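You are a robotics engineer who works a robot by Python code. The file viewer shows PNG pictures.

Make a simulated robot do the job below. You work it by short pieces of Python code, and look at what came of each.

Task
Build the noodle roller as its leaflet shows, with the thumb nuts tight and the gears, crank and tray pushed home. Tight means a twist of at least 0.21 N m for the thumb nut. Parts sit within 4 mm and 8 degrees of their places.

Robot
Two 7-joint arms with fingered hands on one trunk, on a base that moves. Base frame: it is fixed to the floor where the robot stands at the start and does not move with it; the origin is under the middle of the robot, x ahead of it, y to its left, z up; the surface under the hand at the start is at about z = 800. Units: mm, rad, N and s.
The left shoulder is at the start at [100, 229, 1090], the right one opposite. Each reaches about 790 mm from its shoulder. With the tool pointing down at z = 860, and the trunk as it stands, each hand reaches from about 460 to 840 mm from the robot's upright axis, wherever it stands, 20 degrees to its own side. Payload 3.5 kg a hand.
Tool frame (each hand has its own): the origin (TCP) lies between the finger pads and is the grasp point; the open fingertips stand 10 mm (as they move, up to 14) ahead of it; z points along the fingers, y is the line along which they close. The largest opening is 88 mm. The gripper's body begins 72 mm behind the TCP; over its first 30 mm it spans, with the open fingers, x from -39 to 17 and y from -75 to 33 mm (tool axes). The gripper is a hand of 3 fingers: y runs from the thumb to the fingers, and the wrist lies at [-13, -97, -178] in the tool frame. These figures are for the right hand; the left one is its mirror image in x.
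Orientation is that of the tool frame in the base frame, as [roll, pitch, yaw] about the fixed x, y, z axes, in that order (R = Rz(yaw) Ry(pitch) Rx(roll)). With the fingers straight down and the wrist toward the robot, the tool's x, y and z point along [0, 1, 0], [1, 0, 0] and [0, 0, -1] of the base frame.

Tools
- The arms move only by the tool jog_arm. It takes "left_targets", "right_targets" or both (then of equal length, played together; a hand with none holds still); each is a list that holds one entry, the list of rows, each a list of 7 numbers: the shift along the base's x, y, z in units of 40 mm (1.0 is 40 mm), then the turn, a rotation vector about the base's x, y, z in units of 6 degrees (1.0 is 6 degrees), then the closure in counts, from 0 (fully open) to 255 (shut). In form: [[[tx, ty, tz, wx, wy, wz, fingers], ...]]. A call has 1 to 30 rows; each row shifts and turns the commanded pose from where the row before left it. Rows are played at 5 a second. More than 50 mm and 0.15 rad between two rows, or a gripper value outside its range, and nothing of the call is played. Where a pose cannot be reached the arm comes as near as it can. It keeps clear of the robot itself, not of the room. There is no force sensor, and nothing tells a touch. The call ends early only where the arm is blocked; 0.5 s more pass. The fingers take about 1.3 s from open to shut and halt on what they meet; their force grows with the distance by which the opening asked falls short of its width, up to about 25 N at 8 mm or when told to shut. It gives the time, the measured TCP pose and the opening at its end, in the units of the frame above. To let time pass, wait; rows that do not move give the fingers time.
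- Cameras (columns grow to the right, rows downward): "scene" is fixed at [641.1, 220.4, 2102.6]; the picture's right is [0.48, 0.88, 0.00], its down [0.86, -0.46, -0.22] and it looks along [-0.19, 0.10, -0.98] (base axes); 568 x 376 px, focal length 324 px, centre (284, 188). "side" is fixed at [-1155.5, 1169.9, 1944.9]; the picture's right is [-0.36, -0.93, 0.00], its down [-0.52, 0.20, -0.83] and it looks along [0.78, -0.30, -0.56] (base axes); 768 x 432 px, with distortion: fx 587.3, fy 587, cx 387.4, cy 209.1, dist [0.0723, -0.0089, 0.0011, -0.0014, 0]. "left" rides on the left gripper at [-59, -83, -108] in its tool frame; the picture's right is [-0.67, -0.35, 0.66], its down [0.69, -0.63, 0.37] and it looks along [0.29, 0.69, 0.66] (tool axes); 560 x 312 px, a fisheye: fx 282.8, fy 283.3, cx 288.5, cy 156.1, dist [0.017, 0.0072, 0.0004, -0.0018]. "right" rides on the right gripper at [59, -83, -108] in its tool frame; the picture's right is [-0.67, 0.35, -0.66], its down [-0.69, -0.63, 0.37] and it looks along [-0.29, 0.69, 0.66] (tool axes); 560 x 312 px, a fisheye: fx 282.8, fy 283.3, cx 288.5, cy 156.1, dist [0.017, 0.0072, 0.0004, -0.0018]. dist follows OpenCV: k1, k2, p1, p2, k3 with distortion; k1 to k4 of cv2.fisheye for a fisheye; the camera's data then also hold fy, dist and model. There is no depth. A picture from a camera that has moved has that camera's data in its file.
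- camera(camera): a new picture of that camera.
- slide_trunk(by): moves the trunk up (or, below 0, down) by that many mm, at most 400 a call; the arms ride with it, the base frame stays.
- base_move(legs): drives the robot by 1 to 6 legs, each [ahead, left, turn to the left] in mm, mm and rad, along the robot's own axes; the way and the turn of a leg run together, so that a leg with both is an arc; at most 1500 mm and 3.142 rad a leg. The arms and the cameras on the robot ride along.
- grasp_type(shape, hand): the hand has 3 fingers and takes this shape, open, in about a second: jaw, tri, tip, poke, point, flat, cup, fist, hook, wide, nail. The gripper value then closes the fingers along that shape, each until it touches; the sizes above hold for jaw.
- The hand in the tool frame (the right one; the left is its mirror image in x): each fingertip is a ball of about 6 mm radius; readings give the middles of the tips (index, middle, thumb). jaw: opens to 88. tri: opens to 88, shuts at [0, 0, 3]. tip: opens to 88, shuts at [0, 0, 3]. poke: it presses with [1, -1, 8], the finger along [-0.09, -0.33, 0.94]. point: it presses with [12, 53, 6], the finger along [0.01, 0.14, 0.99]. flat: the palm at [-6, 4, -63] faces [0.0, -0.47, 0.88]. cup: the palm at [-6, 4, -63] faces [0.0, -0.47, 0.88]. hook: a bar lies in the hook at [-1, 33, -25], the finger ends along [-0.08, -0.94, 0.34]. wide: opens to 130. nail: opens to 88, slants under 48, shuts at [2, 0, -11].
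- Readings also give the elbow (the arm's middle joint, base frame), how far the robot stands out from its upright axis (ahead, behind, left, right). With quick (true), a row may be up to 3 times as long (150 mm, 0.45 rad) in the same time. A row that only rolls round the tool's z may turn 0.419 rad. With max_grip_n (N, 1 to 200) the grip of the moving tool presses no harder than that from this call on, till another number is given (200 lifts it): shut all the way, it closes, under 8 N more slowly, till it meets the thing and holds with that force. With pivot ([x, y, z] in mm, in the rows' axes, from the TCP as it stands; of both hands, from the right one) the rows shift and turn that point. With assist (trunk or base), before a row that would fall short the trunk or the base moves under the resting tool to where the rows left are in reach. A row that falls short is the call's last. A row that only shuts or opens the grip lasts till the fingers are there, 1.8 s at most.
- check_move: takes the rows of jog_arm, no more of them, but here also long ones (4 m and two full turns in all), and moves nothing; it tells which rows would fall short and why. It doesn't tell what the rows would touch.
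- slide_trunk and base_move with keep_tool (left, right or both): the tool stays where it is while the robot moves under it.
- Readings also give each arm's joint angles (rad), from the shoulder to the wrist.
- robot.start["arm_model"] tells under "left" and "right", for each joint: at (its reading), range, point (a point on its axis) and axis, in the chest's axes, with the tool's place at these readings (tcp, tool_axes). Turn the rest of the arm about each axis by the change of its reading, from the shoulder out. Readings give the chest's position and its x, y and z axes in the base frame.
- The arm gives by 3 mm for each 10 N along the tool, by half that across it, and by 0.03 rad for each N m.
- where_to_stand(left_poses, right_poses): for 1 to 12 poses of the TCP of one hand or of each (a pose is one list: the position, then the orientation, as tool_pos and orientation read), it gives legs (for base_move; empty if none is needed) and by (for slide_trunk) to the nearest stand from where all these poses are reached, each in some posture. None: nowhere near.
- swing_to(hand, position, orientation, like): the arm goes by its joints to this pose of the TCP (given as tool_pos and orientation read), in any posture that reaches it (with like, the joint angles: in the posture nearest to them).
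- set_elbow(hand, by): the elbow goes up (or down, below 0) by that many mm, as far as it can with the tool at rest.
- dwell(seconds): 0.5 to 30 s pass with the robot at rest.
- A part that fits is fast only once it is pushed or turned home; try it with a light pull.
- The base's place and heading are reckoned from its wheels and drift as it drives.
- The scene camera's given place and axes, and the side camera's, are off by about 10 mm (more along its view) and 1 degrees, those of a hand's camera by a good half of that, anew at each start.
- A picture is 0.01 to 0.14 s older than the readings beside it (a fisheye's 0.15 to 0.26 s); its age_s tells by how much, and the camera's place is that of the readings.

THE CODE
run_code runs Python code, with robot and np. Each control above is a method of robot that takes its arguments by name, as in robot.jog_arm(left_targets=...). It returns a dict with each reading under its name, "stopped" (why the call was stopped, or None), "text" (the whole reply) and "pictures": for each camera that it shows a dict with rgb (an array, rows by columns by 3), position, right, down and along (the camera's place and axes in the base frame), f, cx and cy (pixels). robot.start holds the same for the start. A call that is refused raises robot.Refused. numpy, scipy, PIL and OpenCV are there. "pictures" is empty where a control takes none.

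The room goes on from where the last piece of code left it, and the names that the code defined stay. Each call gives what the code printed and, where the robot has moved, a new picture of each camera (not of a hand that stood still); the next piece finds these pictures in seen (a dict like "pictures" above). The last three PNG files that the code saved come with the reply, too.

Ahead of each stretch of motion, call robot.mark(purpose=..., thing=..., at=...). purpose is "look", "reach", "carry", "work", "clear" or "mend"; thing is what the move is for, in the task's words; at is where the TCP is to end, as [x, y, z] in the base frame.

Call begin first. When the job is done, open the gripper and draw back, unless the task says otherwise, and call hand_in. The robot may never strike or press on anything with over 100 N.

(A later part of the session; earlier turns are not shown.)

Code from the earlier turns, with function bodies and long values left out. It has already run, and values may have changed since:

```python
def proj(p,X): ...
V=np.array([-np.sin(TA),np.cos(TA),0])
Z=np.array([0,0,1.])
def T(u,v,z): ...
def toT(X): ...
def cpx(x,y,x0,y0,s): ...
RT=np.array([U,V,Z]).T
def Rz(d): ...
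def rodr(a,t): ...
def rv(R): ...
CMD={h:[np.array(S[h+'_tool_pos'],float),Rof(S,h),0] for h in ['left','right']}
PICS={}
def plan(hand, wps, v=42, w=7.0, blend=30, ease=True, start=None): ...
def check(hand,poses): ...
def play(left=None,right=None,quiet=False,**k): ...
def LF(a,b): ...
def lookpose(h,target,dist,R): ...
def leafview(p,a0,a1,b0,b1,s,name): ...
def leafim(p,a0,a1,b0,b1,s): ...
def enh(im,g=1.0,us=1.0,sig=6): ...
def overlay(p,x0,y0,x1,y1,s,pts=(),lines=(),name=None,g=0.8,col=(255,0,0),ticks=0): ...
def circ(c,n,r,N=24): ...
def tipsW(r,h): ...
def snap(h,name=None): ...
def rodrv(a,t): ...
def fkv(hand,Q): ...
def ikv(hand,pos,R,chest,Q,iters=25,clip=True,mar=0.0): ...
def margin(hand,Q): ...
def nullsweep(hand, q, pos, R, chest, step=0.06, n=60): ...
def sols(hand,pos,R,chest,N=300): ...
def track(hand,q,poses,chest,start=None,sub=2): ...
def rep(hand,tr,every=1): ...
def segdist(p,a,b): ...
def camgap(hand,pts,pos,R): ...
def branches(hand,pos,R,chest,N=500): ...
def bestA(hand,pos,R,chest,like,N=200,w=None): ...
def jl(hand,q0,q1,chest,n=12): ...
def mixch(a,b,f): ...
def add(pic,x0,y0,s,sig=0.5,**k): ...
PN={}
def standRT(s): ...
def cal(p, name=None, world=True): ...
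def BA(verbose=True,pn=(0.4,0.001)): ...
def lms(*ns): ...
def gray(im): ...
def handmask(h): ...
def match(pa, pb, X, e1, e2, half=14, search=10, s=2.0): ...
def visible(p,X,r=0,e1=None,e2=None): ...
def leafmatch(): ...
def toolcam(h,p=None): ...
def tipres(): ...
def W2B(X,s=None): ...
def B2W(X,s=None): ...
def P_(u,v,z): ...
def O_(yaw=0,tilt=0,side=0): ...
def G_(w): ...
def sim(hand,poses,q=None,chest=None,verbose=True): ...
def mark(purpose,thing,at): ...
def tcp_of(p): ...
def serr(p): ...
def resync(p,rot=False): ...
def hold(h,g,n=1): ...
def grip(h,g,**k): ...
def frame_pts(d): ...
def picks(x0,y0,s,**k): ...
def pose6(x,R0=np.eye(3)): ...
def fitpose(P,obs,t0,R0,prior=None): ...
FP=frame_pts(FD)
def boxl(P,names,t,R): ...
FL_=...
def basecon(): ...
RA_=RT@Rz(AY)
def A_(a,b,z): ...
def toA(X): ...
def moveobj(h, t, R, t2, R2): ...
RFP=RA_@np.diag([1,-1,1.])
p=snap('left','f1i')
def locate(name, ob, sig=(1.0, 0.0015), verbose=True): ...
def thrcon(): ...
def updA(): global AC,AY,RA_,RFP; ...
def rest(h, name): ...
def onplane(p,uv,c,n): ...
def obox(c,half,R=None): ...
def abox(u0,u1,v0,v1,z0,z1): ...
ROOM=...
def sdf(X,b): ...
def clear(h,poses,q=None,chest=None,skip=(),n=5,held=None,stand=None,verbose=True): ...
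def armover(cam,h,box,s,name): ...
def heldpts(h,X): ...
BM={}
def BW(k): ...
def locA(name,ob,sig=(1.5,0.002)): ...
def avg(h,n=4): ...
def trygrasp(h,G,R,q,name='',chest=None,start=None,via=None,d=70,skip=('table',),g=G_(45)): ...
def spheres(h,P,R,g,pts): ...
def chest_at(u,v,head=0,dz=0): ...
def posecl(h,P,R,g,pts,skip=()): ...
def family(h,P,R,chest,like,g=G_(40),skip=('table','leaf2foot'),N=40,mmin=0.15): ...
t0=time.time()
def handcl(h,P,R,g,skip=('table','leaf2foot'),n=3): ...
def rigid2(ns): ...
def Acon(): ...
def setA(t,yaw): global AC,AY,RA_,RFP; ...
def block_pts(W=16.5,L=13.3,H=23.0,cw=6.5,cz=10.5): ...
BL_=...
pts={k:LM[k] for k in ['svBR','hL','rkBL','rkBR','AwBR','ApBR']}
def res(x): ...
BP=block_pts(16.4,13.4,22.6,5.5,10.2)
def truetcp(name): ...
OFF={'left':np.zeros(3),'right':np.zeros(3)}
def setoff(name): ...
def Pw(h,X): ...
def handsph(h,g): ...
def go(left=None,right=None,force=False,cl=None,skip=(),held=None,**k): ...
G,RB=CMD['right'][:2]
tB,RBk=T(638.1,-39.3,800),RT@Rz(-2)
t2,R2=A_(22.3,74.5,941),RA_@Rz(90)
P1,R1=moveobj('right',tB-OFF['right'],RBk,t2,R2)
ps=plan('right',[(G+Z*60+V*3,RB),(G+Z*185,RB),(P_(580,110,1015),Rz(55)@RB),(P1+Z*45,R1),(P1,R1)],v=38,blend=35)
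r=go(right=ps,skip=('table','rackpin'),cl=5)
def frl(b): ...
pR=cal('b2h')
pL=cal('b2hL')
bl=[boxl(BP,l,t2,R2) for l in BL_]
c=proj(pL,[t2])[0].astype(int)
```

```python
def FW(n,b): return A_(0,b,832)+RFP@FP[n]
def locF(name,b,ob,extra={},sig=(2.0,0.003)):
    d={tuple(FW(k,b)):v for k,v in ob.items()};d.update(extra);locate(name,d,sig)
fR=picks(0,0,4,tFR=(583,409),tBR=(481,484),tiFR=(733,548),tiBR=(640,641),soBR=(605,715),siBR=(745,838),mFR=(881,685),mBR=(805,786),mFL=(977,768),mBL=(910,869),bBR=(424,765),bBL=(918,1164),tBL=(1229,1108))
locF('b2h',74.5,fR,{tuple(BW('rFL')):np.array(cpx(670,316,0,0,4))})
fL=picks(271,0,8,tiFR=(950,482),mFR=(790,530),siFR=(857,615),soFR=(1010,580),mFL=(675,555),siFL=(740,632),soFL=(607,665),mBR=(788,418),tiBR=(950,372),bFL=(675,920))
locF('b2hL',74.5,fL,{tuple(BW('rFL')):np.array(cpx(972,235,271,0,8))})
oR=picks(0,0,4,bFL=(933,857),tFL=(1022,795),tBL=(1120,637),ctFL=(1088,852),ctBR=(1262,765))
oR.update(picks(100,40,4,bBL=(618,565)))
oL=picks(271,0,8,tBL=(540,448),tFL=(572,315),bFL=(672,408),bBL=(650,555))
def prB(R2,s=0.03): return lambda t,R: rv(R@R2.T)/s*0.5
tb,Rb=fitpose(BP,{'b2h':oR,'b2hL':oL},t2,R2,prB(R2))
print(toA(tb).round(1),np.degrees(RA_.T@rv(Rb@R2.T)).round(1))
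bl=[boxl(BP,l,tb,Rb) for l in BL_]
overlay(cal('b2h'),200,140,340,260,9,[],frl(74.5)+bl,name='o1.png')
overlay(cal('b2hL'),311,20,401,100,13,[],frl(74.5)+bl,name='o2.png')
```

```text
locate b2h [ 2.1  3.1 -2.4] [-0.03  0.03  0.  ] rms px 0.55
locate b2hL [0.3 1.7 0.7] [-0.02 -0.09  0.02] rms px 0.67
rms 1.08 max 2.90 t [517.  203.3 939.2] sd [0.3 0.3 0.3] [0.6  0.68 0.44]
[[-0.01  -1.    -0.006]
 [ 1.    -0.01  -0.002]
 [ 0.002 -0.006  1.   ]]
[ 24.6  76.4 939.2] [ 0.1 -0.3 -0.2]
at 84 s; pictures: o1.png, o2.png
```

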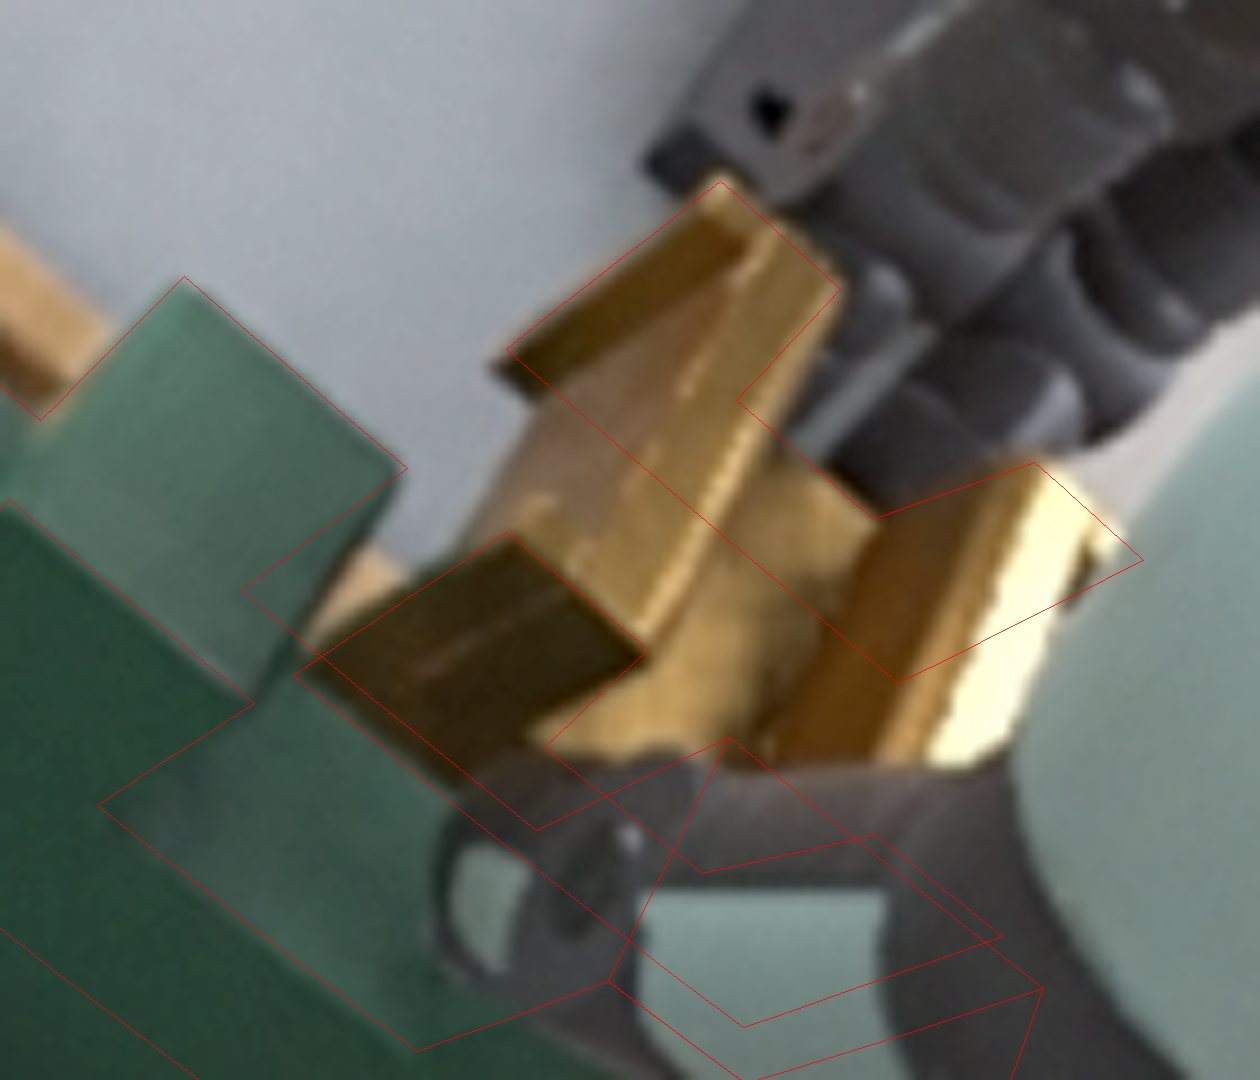

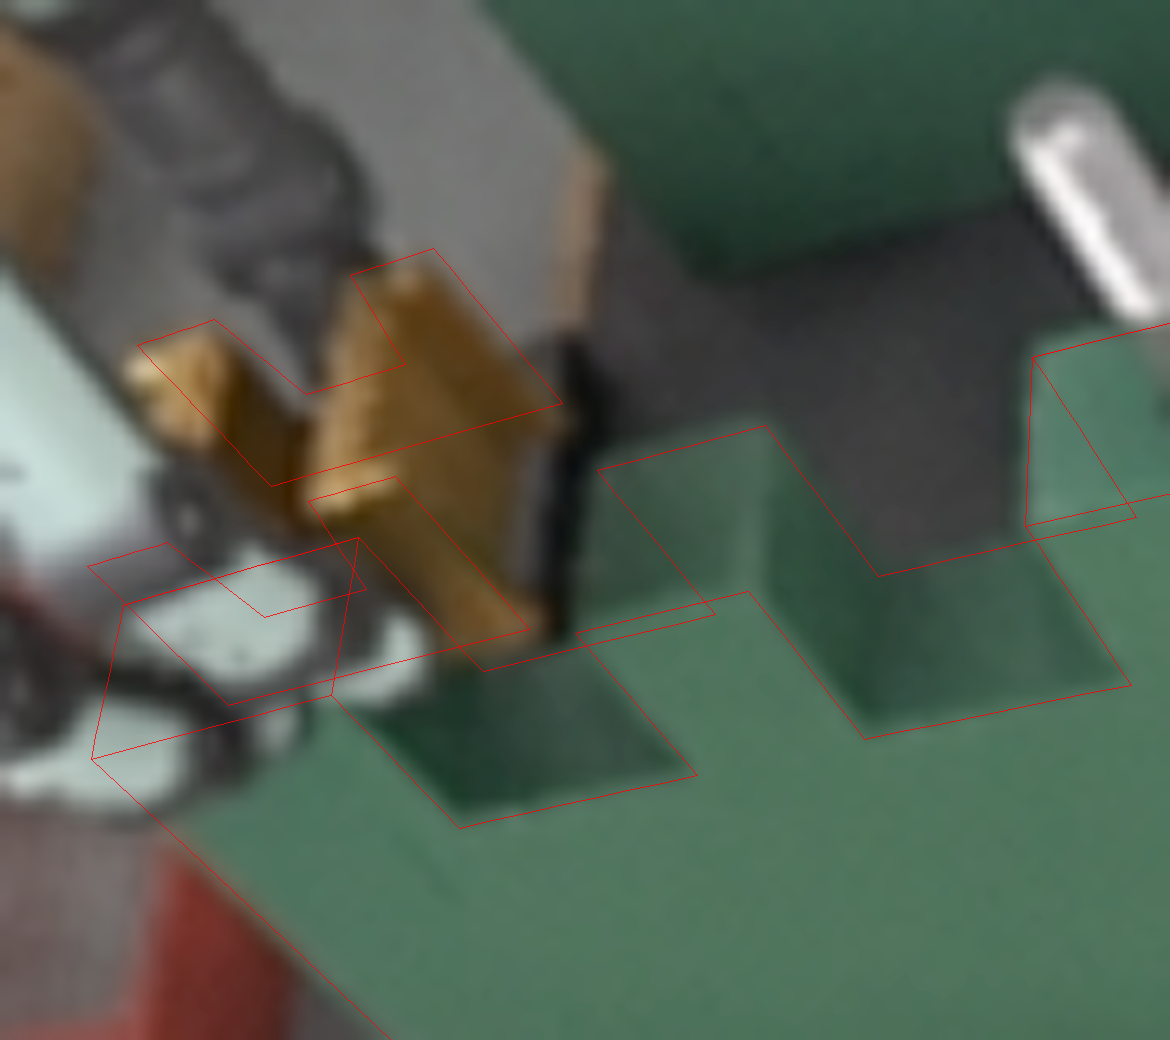

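```python
t3=A_(22.3,74.3,934.0)
P,R=moveobj('right',tb,R2,t3,R2)
mark('carry','brass block',P+Z*-26)
r=go(right=plan('right',[(P,R,None)],v=4),skip=('frameL',))
tb,Rb=t3,R2
rest('right','b2i');snap('left','b2iL')
PN['b2i']=PN['b2h'].copy();PN['b2iL']=PN['b2hL'].copy()
bl=[boxl(BP,l,tb,Rb) for l in BL_]
overlay(cal('b2i'),190,130,340,260,8,[],frl(74.5)+bl,name='o1.png')
overlay(cal('b2iL'),311,20,401,100,13,[],frl(74.5)+bl,name='o2.png')
```

```text
right ok rows 3 min margin 0.51 j2 row 0 err 0.0 camgap 87 max dq 0.02 elbow zmin 1077 end elb [ 354. -109. 1077.] q [ 1.83  0.12 -0.95  0.7   2.23 -1.53 -0.24]
  clear: [('rod5474', (14, 'fing', 0)), ('rod-5474', (59, 'fing', 2)), ('postpins', (76, 'upper', 2)), ('rod54-74', (89, 'wrist', 2))]
t 85.5 stopped None base [-45.6, 7.7, 0.326] chest [1.1, 25.5, 1070.7]
right T [513.4 198.3 946.6] err [ 1.1 -1.1  0.8] rot err [ 0.08 -0.04  0.  ] w 24.1 elb [ 352. -115. 1076.] q [ 1.82  0.13 -0.95  0.73  2.23 -1.52 -0.23]
right settled [515.5 199.  946.4] err [ 3.2 -0.2  0.6] [ 0.19 -0.11 -0.19]
at 85 s; pictures: scene, right, side, o1.png, o2.png
```

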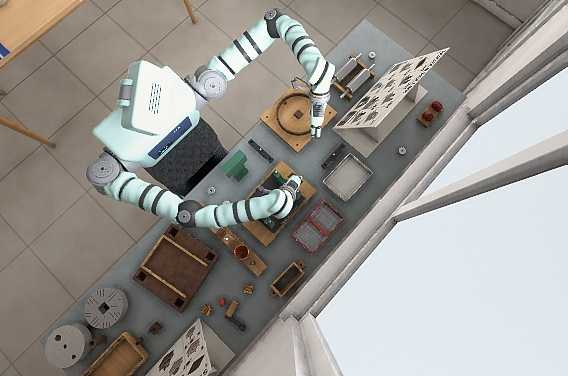

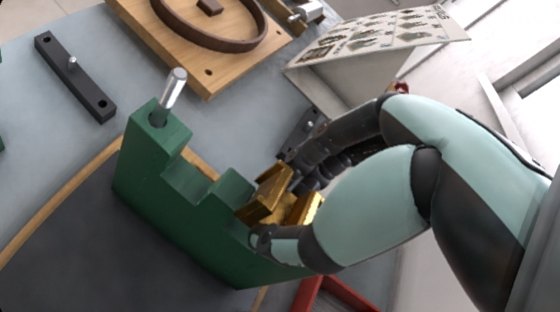

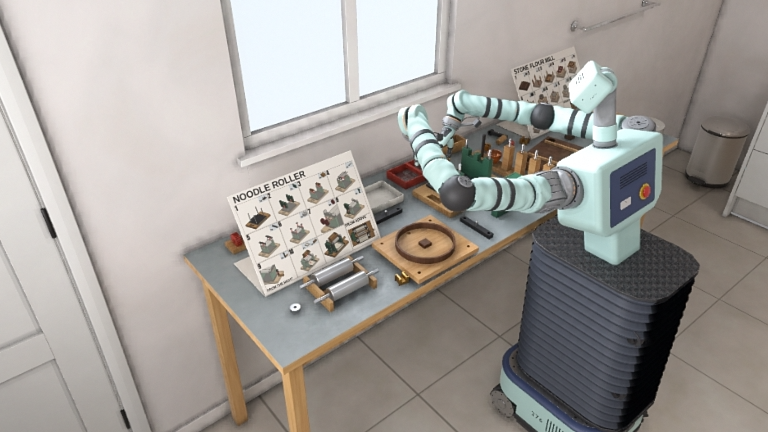

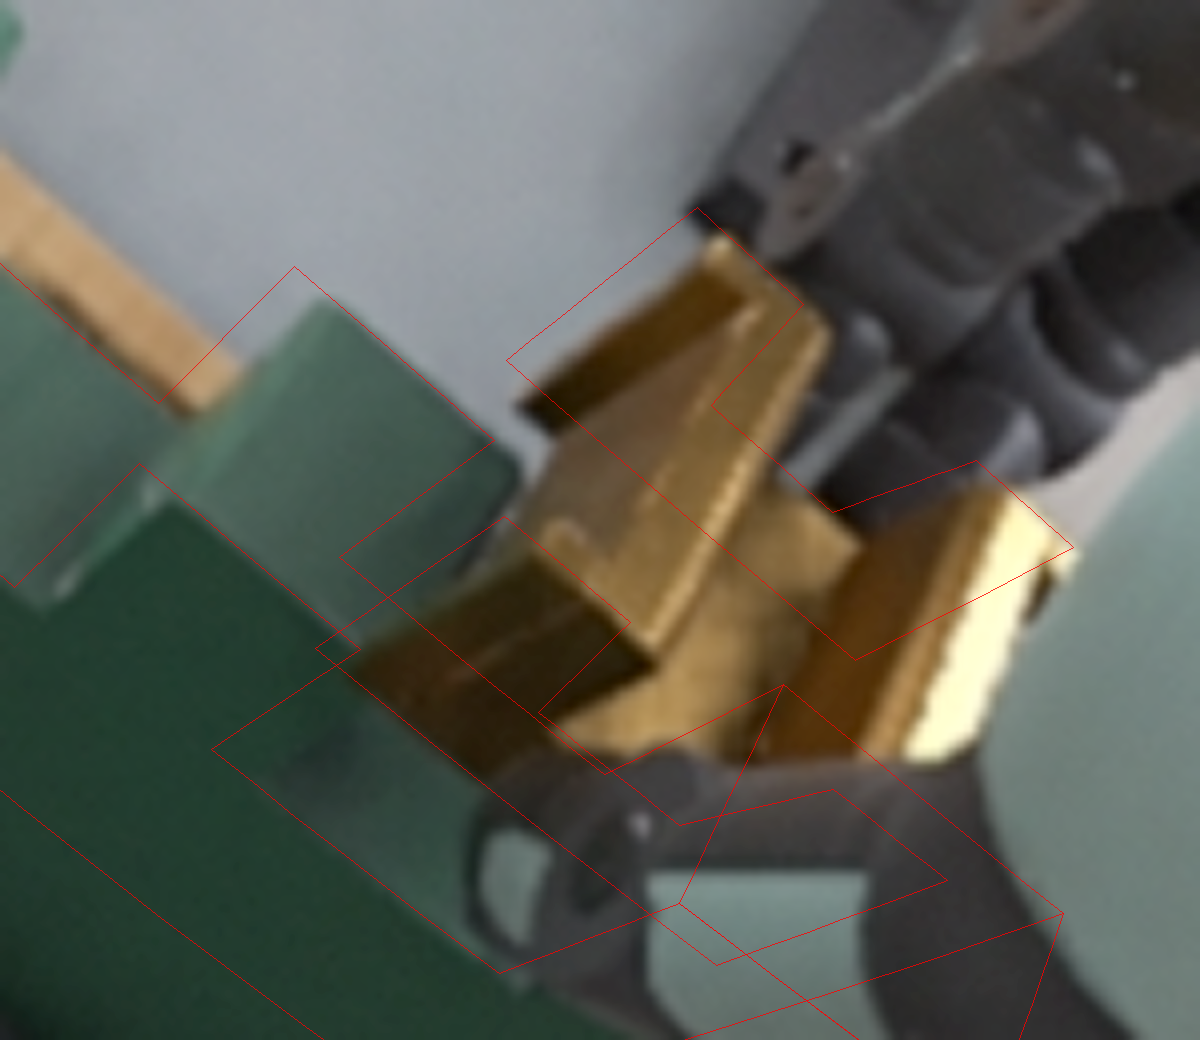

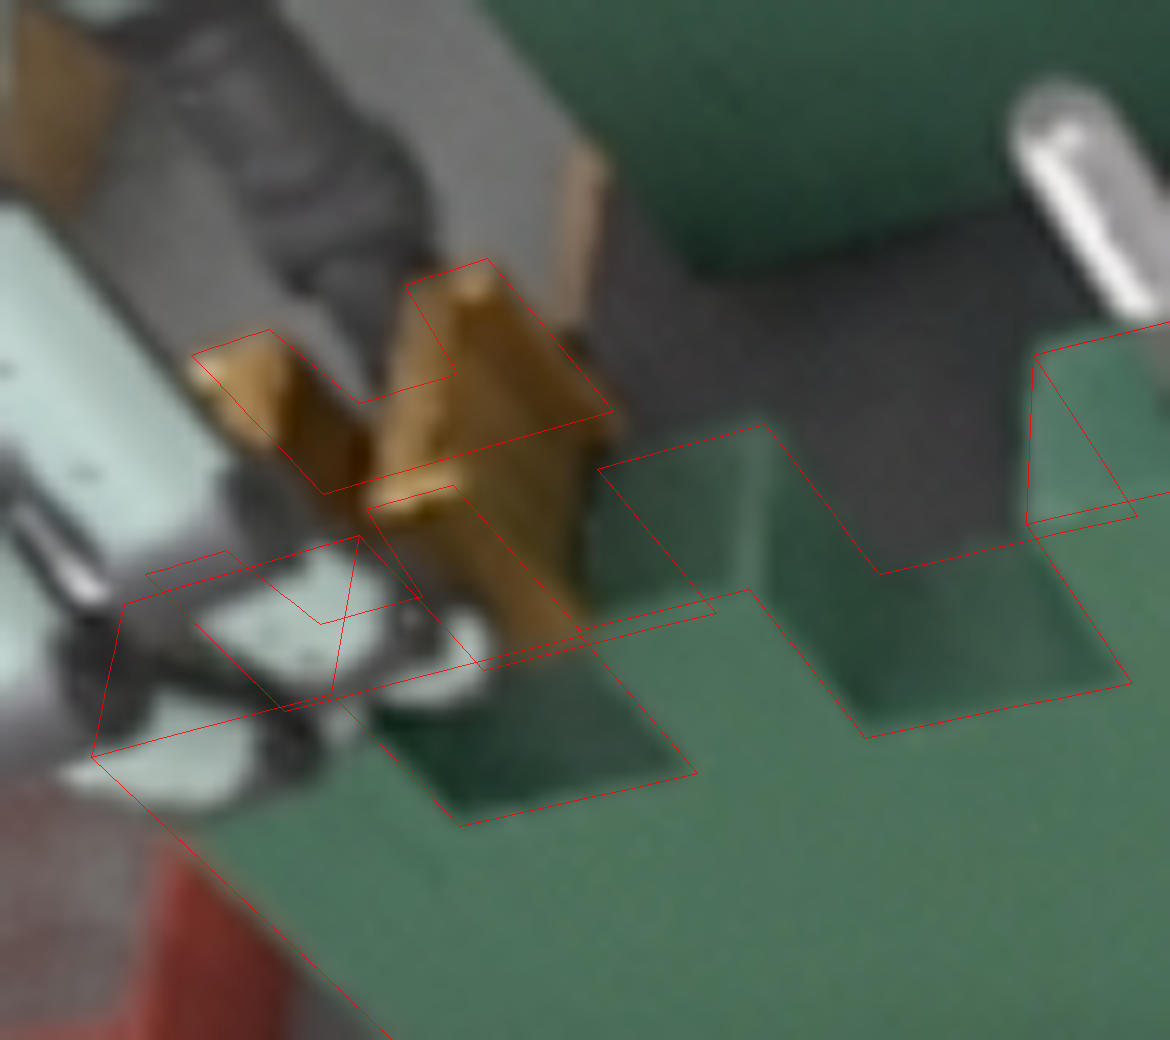

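```python
P,R=CMD['right'][0]-Z*26,CMD['right'][1]
mark('carry','brass block',P)
r=go(right=plan('right',[(P,R,None)],v=6),skip=('frameL',))
tb=tb-Z*26
rest('right','b2j');snap('left','b2jL')
PN['b2j']=PN['b2h'].copy();PN['b2jL']=PN['b2hL'].copy()
bl=[boxl(BP,l,tb,Rb) for l in BL_]
overlay(cal('b2j'),190,130,340,260,8,[],frl(74.5)+bl,name='o1.png')
overlay(cal('b2jL'),311,20,401,100,13,[],frl(74.5)+bl,name='o2.png')
```

```text
right ok rows 6 min margin 0.51 j2 row 5 err 0.0 camgap 88 max dq 0.02 elbow zmin 1061 end elb [ 354. -111. 1061.] q [ 1.78  0.11 -0.96  0.72  2.2  -1.49 -0.27]
  clear: [('rod5474', (14, 'palm', 5)), ('rod-5474', (59, 'fing', 5)), ('postpins', (61, 'upper', 5)), ('rod54-74', (69, 'wrist', 5))]
t 87.1 stopped None base [-45.6, 7.8, 0.326] chest [1.1, 25.8, 1070.8]
right T [512.  199.5 919.9] err [-0.3  0.1  0.1] rot err [ 0.19  0.08 -0.3 ] w 24.6 elb [ 354. -119. 1068.] q [ 1.78  0.14 -1.    0.76  2.22 -1.46 -0.26]
right settled [512.9 198.9 919. ] err [ 0.6 -0.3 -0.9] [ 0.18 -0.07 -0.15]
at 87 s; pictures: scene, right, side, o1.png, o2.png
```

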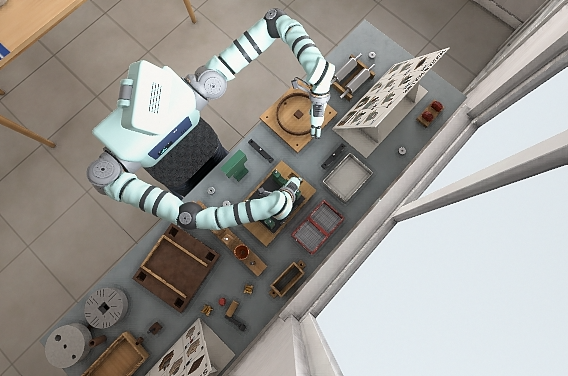

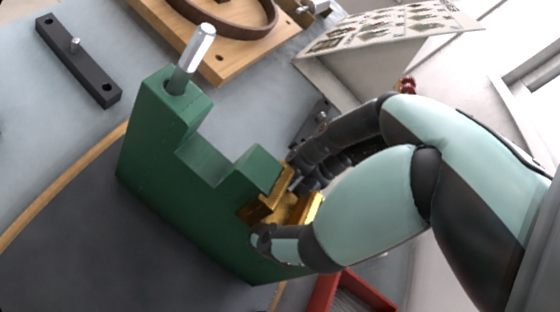

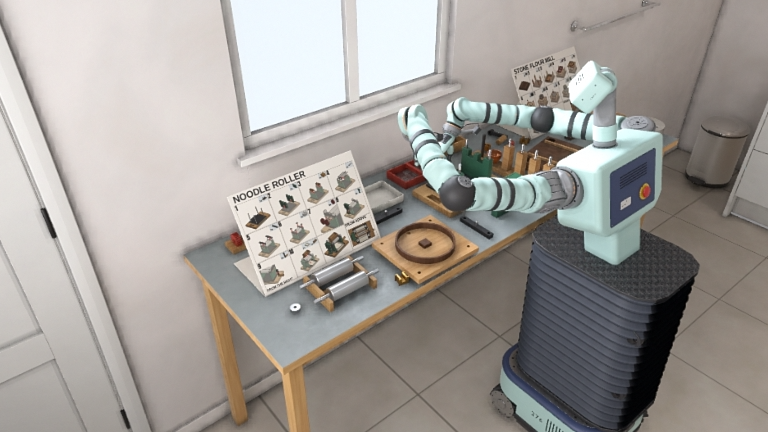

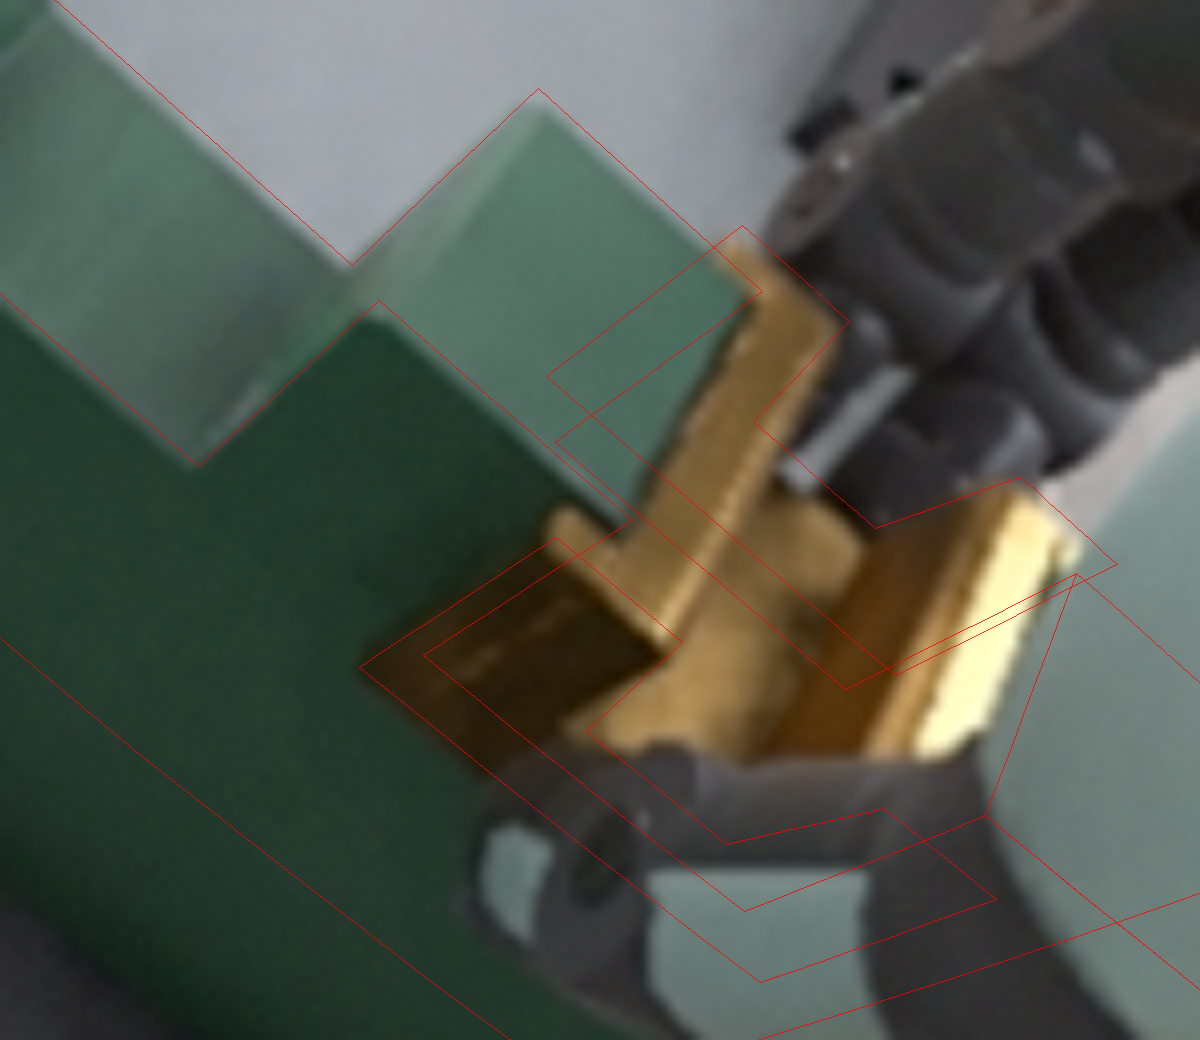

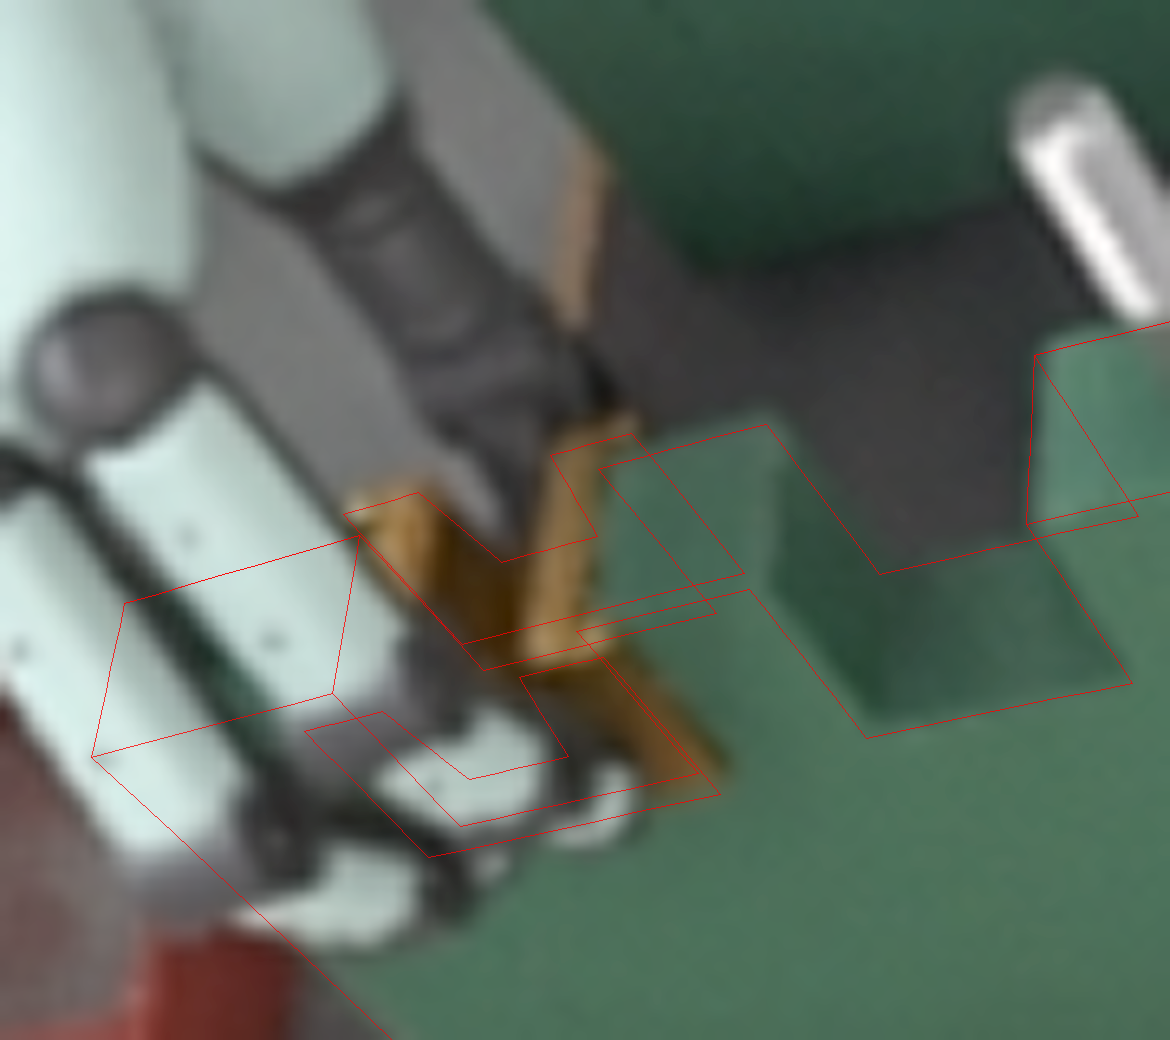

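```python
OFF['right']=T(2.1,1.9,-1.4)
def relcam(name):
    h=PICS[name]['cam'];PN[name]=np.zeros(6);P,R=truetcp(name)
    Rs,_=standRT(PICS[name]['stand']);PN[name][:3]=Rs.T@(B2W(CMD[h][0])+OFF[h]-P)
    return cal(name)
h='right'
G3=Pw(h,T(649.5,-181.5,810));R3=O_(29,1,0)
P0,R0=CMD[h][0],CMD[h][1]
g=G_(46)
wps=[(P0+Z*62,R0,g),(Pw(h,T(560,60,1010)),O_(72,0,0),g),(Pw(h,T(640,-150,960)),O_(35,0,0),g),(G3+Z*65,R3,g)]
ps=plan(h,wps,start=[P0,R0,g]);ok,q=sim(h,ps);clear(h,ps,n=6)
ps2=plan(h,[(G3,R3,g)],start=ps[-1]);sim(h,ps2,q);clear(h,ps2,q,n=6)
```

```text
right ok rows 14 min margin 0.53 j2 row 0 err 0.0 camgap 88 max dq 0.18 elbow zmin 1055 end elb [ 316. -384. 1055.] q [ 1.46  1.01 -1.1   1.32  1.71 -1.06  0.42]
  clear: [('frameL', (13, 'fing', 0)), ('rod5474', (17, 'fing', 2)), ('rod54-74', (30, 'thumb', 4)), ('hopper', (38, 'fing', 13)), ('rackpin', (54, 'thumb', 9)), ('rod-5474', (62, 'fing', 0))]
right ok rows 3 min margin 1.19 j5 row 0 err 0.0 camgap 100 max dq 0.06 elbow zmin 1023 end elb [ 315. -378. 1023.] q [ 1.37  0.95 -1.12  1.27  1.61 -0.93  0.37]
  clear: [('table', (2, 'thumb', 2)), ('hopper', (17, 'fing', 1)), ('rack', (39, 'fing', 2)), ('crank', (39, 'thumb', 2)), ('posts', (59, 'cam', 2)), ('bowl', (60, 'cam', 2))]
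at 87 s; pictures: none, as the robot has not moved
```

```python
mark('clear','brass block',P0+Z*62)
grip(h,g)
mark('reach','brass block',G3)
r=go(right=plan(h,wps))
rest(h,'b3a');snap('left','b3aL');p=relcam('b3a')
t0=T(649.5,-181.5,800);Rb0=RT@Rz(29)
overlay(p,0,0,560,312,2.4,[],[boxl(BP,l,t0,Rb0) for l in BL_],name='o1.png')
c=proj(p,[t0+Z*11])[0].astype(int);print(c-50)
overlay(p,c[0]-50,c[1]-50,c[0]+50,c[1]+50,11,[],[boxl(BP,l,t0,Rb0) for l in BL_],name='o2.png')
PN['b3aL']=PN['b2hL'].copy()
overlay(cal('b3aL'),311,0,441,110,9,[],frl(74.5)+[boxl(BP,l,A_(22.3,74.5,907.6),R2) for l in BL_],name='o3.png')
```

```text
t 88.7 stopped None base [-45.6, 7.7, 0.326] chest [0.9, 25.3, 1070.8]
right T [512.2 199.4 919.5] err [-0.1  0.  -0.3] rot err [ 0.02  0.02 -0.16] w 45.3 elb [ 352. -117. 1064.] q [ 1.78  0.13 -1.    0.75  2.22 -1.46 -0.27]
[[4.1, 29.4, 2.5], [-9.6, 28.7, 2.9], [-0.6, -28.9, 3.0]]
right ok rows 14 min margin 0.52 j2 row 0 err 0.0 camgap 88 max dq 0.18 elbow zmin 1055 end elb [ 316. -384. 1055.] q [ 1.47  1.01 -1.1   1.32  1.71 -1.06  0.42]
  clear: [('frameL', (13, 'fing', 0)), ('rod5474', (17, 'fing', 2)), ('rod54-74', (30, 'thumb', 4)), ('hopper', (38, 'fing', 13))]
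t 92.5 stopped None base [-45.6, 7.7, 0.326] chest [1.3, 25.3, 1069.2]
right T [ 647.5 -182.6  875.9] err [-0.   0.5 -0.5] rot err [ 0.03  0.07 -0.05] w 45.8 elb [ 311. -387. 1053.] q [ 1.47  1.02 -1.1   1.34  1.7  -1.07  0.44]
right settled [ 647.6 -183.7  877.4] err [ 0.2 -0.3  1. ] [-0.05 -0.09  0.  ]
Traceback (most recent call last):
  File "code87", line 5, in <module>
    rest(h,'b3a');snap('left','b3aL');p=relcam('b3a')
                                        ~~~~~~^^^^^^^
  File "code86", line 3, in relcam
    h=PICS[name]['cam'];PN[name]=np.zeros(6);P,R=truetcp(name)
                                                 ~~~~~~~^^^^^^
  File "code77", line 4, in truetcp
    p=cal(name);h=p['cam'];tc=toolcam(h);R=camR(p).T@camR(tc);return p['position']-R@tc['position'],R
                              ~~~~~~~^^^
  File "code28", line 13, in toolcam
    q=dict(p if p is not None else P0[h]);q['cam']=h;q['position']=NOM[h][0];q['right'],q['down'],q['along']=NOM[h][1];return cal(q,world=False)
                                   ~~^^^
IndexError: only integers, slices (`:`), ellipsis (`...`), numpy.newaxis (`None`) and integer or boolean arrays are valid indices
at 93 s; pictures: scene, right, side
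```

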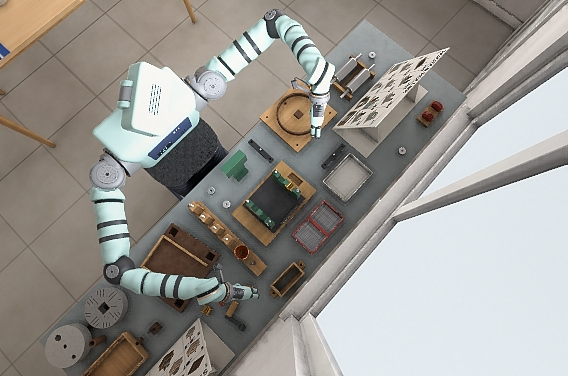

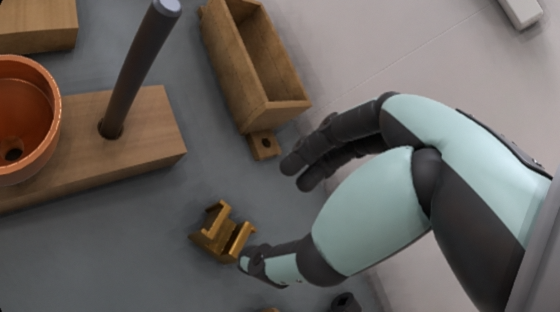

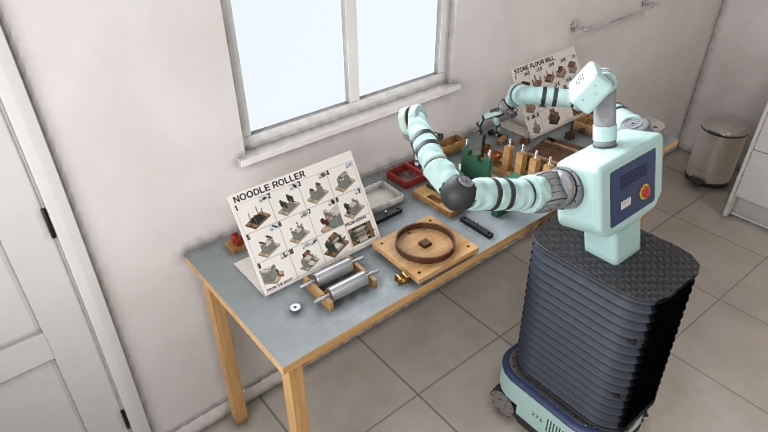

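```python
P0=robot.start['pictures']
import types,builtins
def usedglobals():
    out=set()
    def walk(co):
        import dis
        for i in dis.get_instructions(co):
            if i.opname=='LOAD_GLOBAL': out.add(i.argval)
        for c in co.co_consts:
            if isinstance(c,types.CodeType): walk(c)
    for k,f in list(globals().items()):
        if isinstance(f,types.FunctionType) and f.__code__.co_filename.startswith('code'): walk(f.__code__)
    return sorted(n for n in out if n in globals() and not isinstance(globals()[n],(types.FunctionType,types.ModuleType)))
print(usedglobals())
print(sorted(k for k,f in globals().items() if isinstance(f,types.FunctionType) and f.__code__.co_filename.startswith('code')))
p=relcam('b3a')
t0=T(649.5,-181.5,800);Rb0=RT@Rz(29)
c=proj(p,[t0+Z*11])[0].astype(int);print(c-50)
overlay(p,c[0]-50,c[1]-50,c[0]+50,c[1]+50,11,[],[boxl(BP,l,t0,Rb0) for l in BL_],name='o2.png')
PN['b3aL']=PN['b2hL'].copy()
overlay(cal('b3aL'),311,0,441,110,9,[],frl(74.5)+[boxl(BP,l,A_(22.3,74.5,907.6),R2) for l in BL_],name='o3.png')
```

```text
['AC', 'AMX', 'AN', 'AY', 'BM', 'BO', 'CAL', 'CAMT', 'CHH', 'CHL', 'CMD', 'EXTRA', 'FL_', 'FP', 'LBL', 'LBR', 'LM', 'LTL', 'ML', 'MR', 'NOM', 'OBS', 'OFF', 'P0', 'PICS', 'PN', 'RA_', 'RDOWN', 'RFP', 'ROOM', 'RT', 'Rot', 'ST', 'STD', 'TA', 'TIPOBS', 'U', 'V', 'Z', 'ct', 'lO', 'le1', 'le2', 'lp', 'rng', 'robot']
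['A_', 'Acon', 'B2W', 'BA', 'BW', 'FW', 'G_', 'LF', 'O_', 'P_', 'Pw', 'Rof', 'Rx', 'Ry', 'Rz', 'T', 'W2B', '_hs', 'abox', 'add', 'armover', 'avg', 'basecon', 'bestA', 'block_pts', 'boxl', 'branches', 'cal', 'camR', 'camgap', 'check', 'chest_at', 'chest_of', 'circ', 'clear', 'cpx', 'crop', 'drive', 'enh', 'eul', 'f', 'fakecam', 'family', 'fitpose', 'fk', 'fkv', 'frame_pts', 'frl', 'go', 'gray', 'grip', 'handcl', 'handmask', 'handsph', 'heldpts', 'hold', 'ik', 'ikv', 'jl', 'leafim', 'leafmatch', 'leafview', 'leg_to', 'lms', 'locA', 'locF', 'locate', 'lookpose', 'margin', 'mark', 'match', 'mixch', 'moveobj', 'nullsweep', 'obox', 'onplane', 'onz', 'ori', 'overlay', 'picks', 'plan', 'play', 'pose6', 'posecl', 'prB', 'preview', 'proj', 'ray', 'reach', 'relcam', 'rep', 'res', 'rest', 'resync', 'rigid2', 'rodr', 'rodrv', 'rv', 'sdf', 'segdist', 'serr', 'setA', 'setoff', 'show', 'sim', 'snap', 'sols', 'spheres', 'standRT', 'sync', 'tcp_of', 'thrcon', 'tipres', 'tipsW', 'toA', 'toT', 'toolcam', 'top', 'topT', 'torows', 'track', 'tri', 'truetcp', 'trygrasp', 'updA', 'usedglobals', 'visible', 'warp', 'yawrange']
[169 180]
at 93 s; pictures: o2.png, o3.png
```

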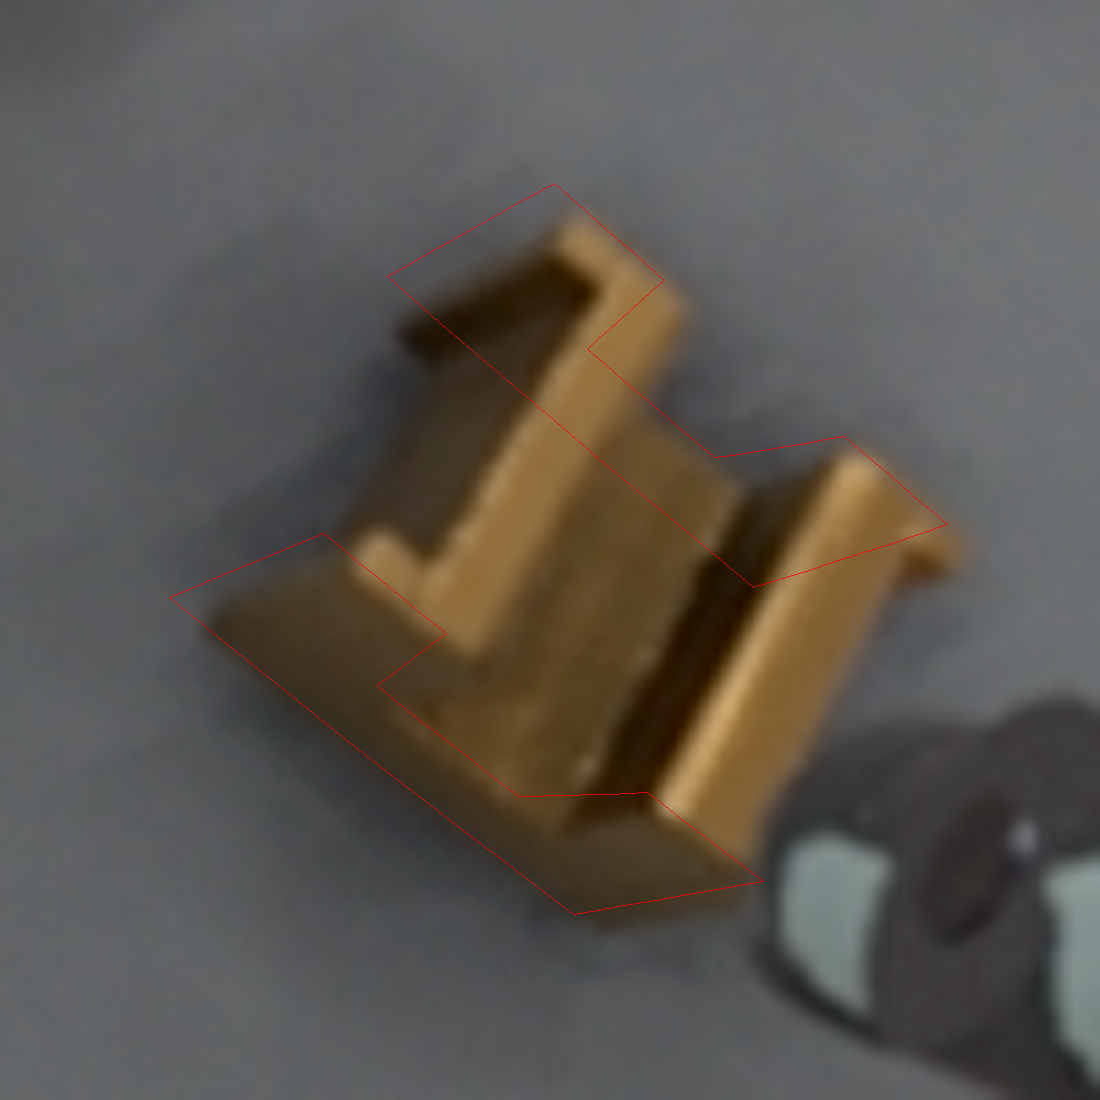

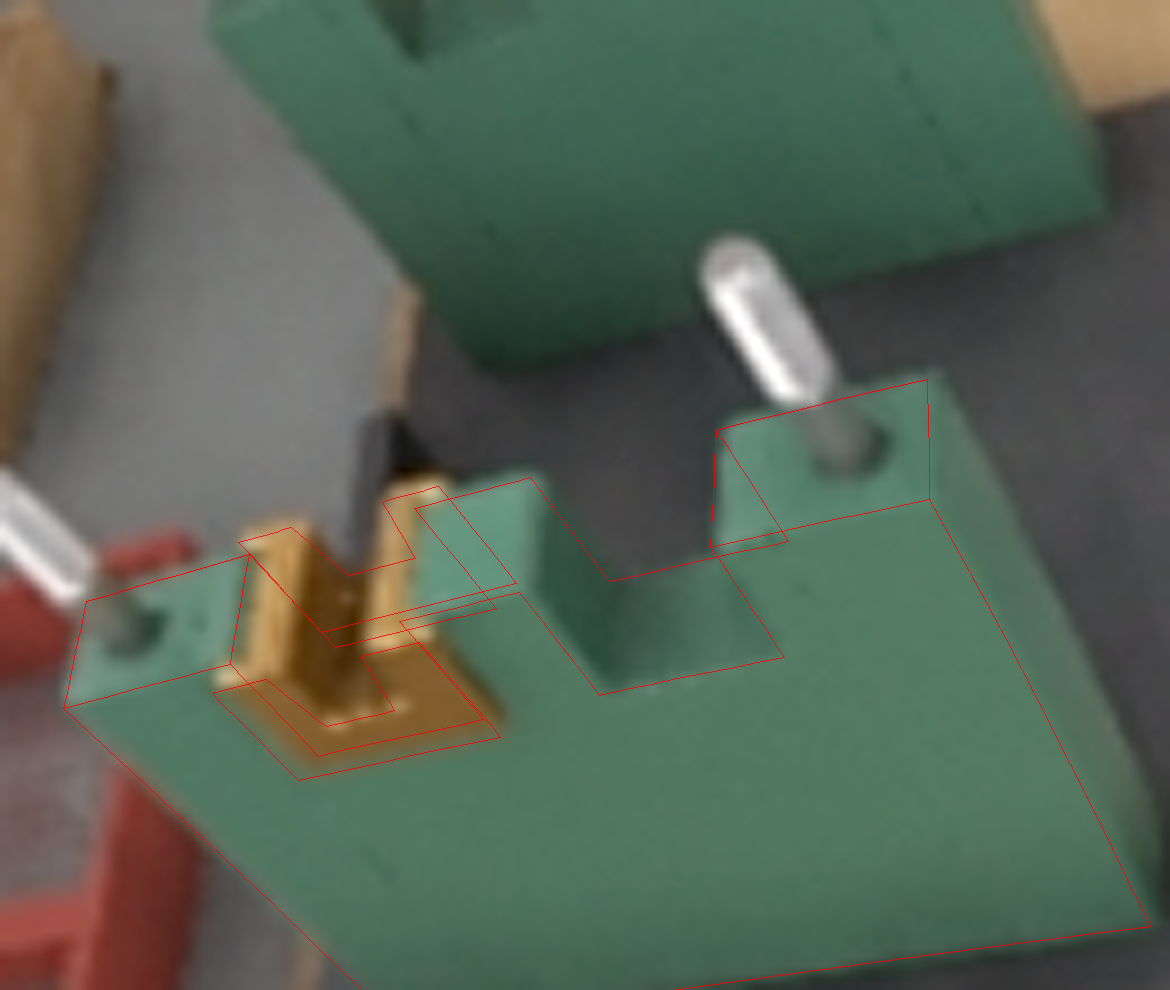

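```python
def flat(z=800,s=0.02): return lambda t,R: np.r_[(t[2]-z)/1.0*0.5,R[:2,2]/0.002]
ob=picks(169,180,11,tBL=(572,218),bBL=(395,330),ctBL=(692,308),cBR=(738,487),ctBR=(850,450),tBR=(975,545),tFL=(352,568),bFL=(200,628),ctFL=(475,658),cFR=(555,832),ctFR=(660,810),bFR=(600,932))
tb,Rb=fitpose(BP,{'b3a':ob},t0,Rb0,lambda t,R: np.r_[(t[2]-800)*5,R[:2,2]/0.002])
yb=np.degrees(np.arctan2(*(RT.T@Rb)[[1,0],0]));print(yb)
overlay(cal('b3a'),169,180,269,280,8,[],[boxl(BP,l,tb,Rb) for l in BL_],name='o2.png')
```

```text
rms 0.78 max 2.43 t [ 650.3 -183.6  800. ] sd [0.1 0.1 0.1] [0.06 0.06 0.37]
[[ 0.867 -0.499  0.   ]
 [ 0.499  0.867  0.   ]
 [-0.    -0.     1.   ]]
29.92053251415485
at 93 s; pictures: o2.png
```

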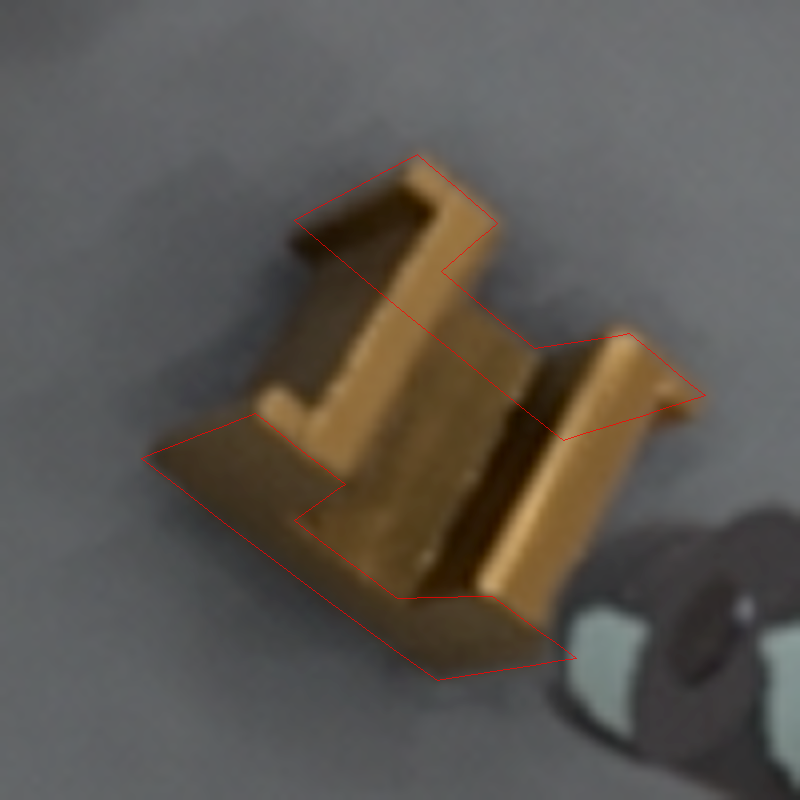

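```python
G3=Pw(h,tb+Z*10);R3=O_(yb,1,0)
mark('reach','brass block',G3)
r=go(right=plan(h,[(G3+Z*30,R3,G_(42)),(G3,R3,G_(42))],v=25))
r=grip(h,255,max_grip_n=8)
rest(h,'b3g');p=relcam('b3g')
overlay(p,200,130,340,260,8,[],[boxl(BP,l,tb,Rb) for l in BL_],name='o2.png')
```

```text
right ok rows 4 min margin 1.17 j5 row 0 err 0.0 camgap 100 max dq 0.04 elbow zmin 1021 end elb [ 315. -379. 1021.] q [ 1.37  0.95 -1.12  1.26  1.63 -0.94  0.33]
  clear: [('table', (2, 'thumb', 3)), ('hopper', (19, 'fing', 3)), ('crank', (37, 'thumb', 3)), ('rack', (40, 'fing', 3))]
t 93.7 stopped None base [-45.6, 7.7, 0.326] chest [1.3, 25.3, 1069.4]
right T [ 649.2 -184.8  812.1] err [0.9 0.4 0.7] rot err [0.1  0.18 0.  ] w 43.3 elb [ 314. -384. 1026.] q [ 1.38  0.96 -1.13  1.28  1.63 -0.93  0.35]
t 95.4 stopped None base [-45.6, 7.7, 0.326] chest [1.4, 25.3, 1069.4]
right T [ 649.  -184.6  812.3] err [0.7 0.6 0.9] rot err [0.1  0.18 0.  ] w 23.4 elb [ 314. -384. 1026.] q [ 1.38  0.96 -1.14  1.28  1.63 -0.93  0.35]
[[4.9, 17.1, 3.6], [-9.3, 17.7, 4.0], [-0.3, -17.6, 2.0]]
right settled [ 648.2 -184.6  812.4] err [0.  0.8 1. ] [-0.01  0.17 -0.08]
at 95 s; pictures: scene, right, side, o2.png
```

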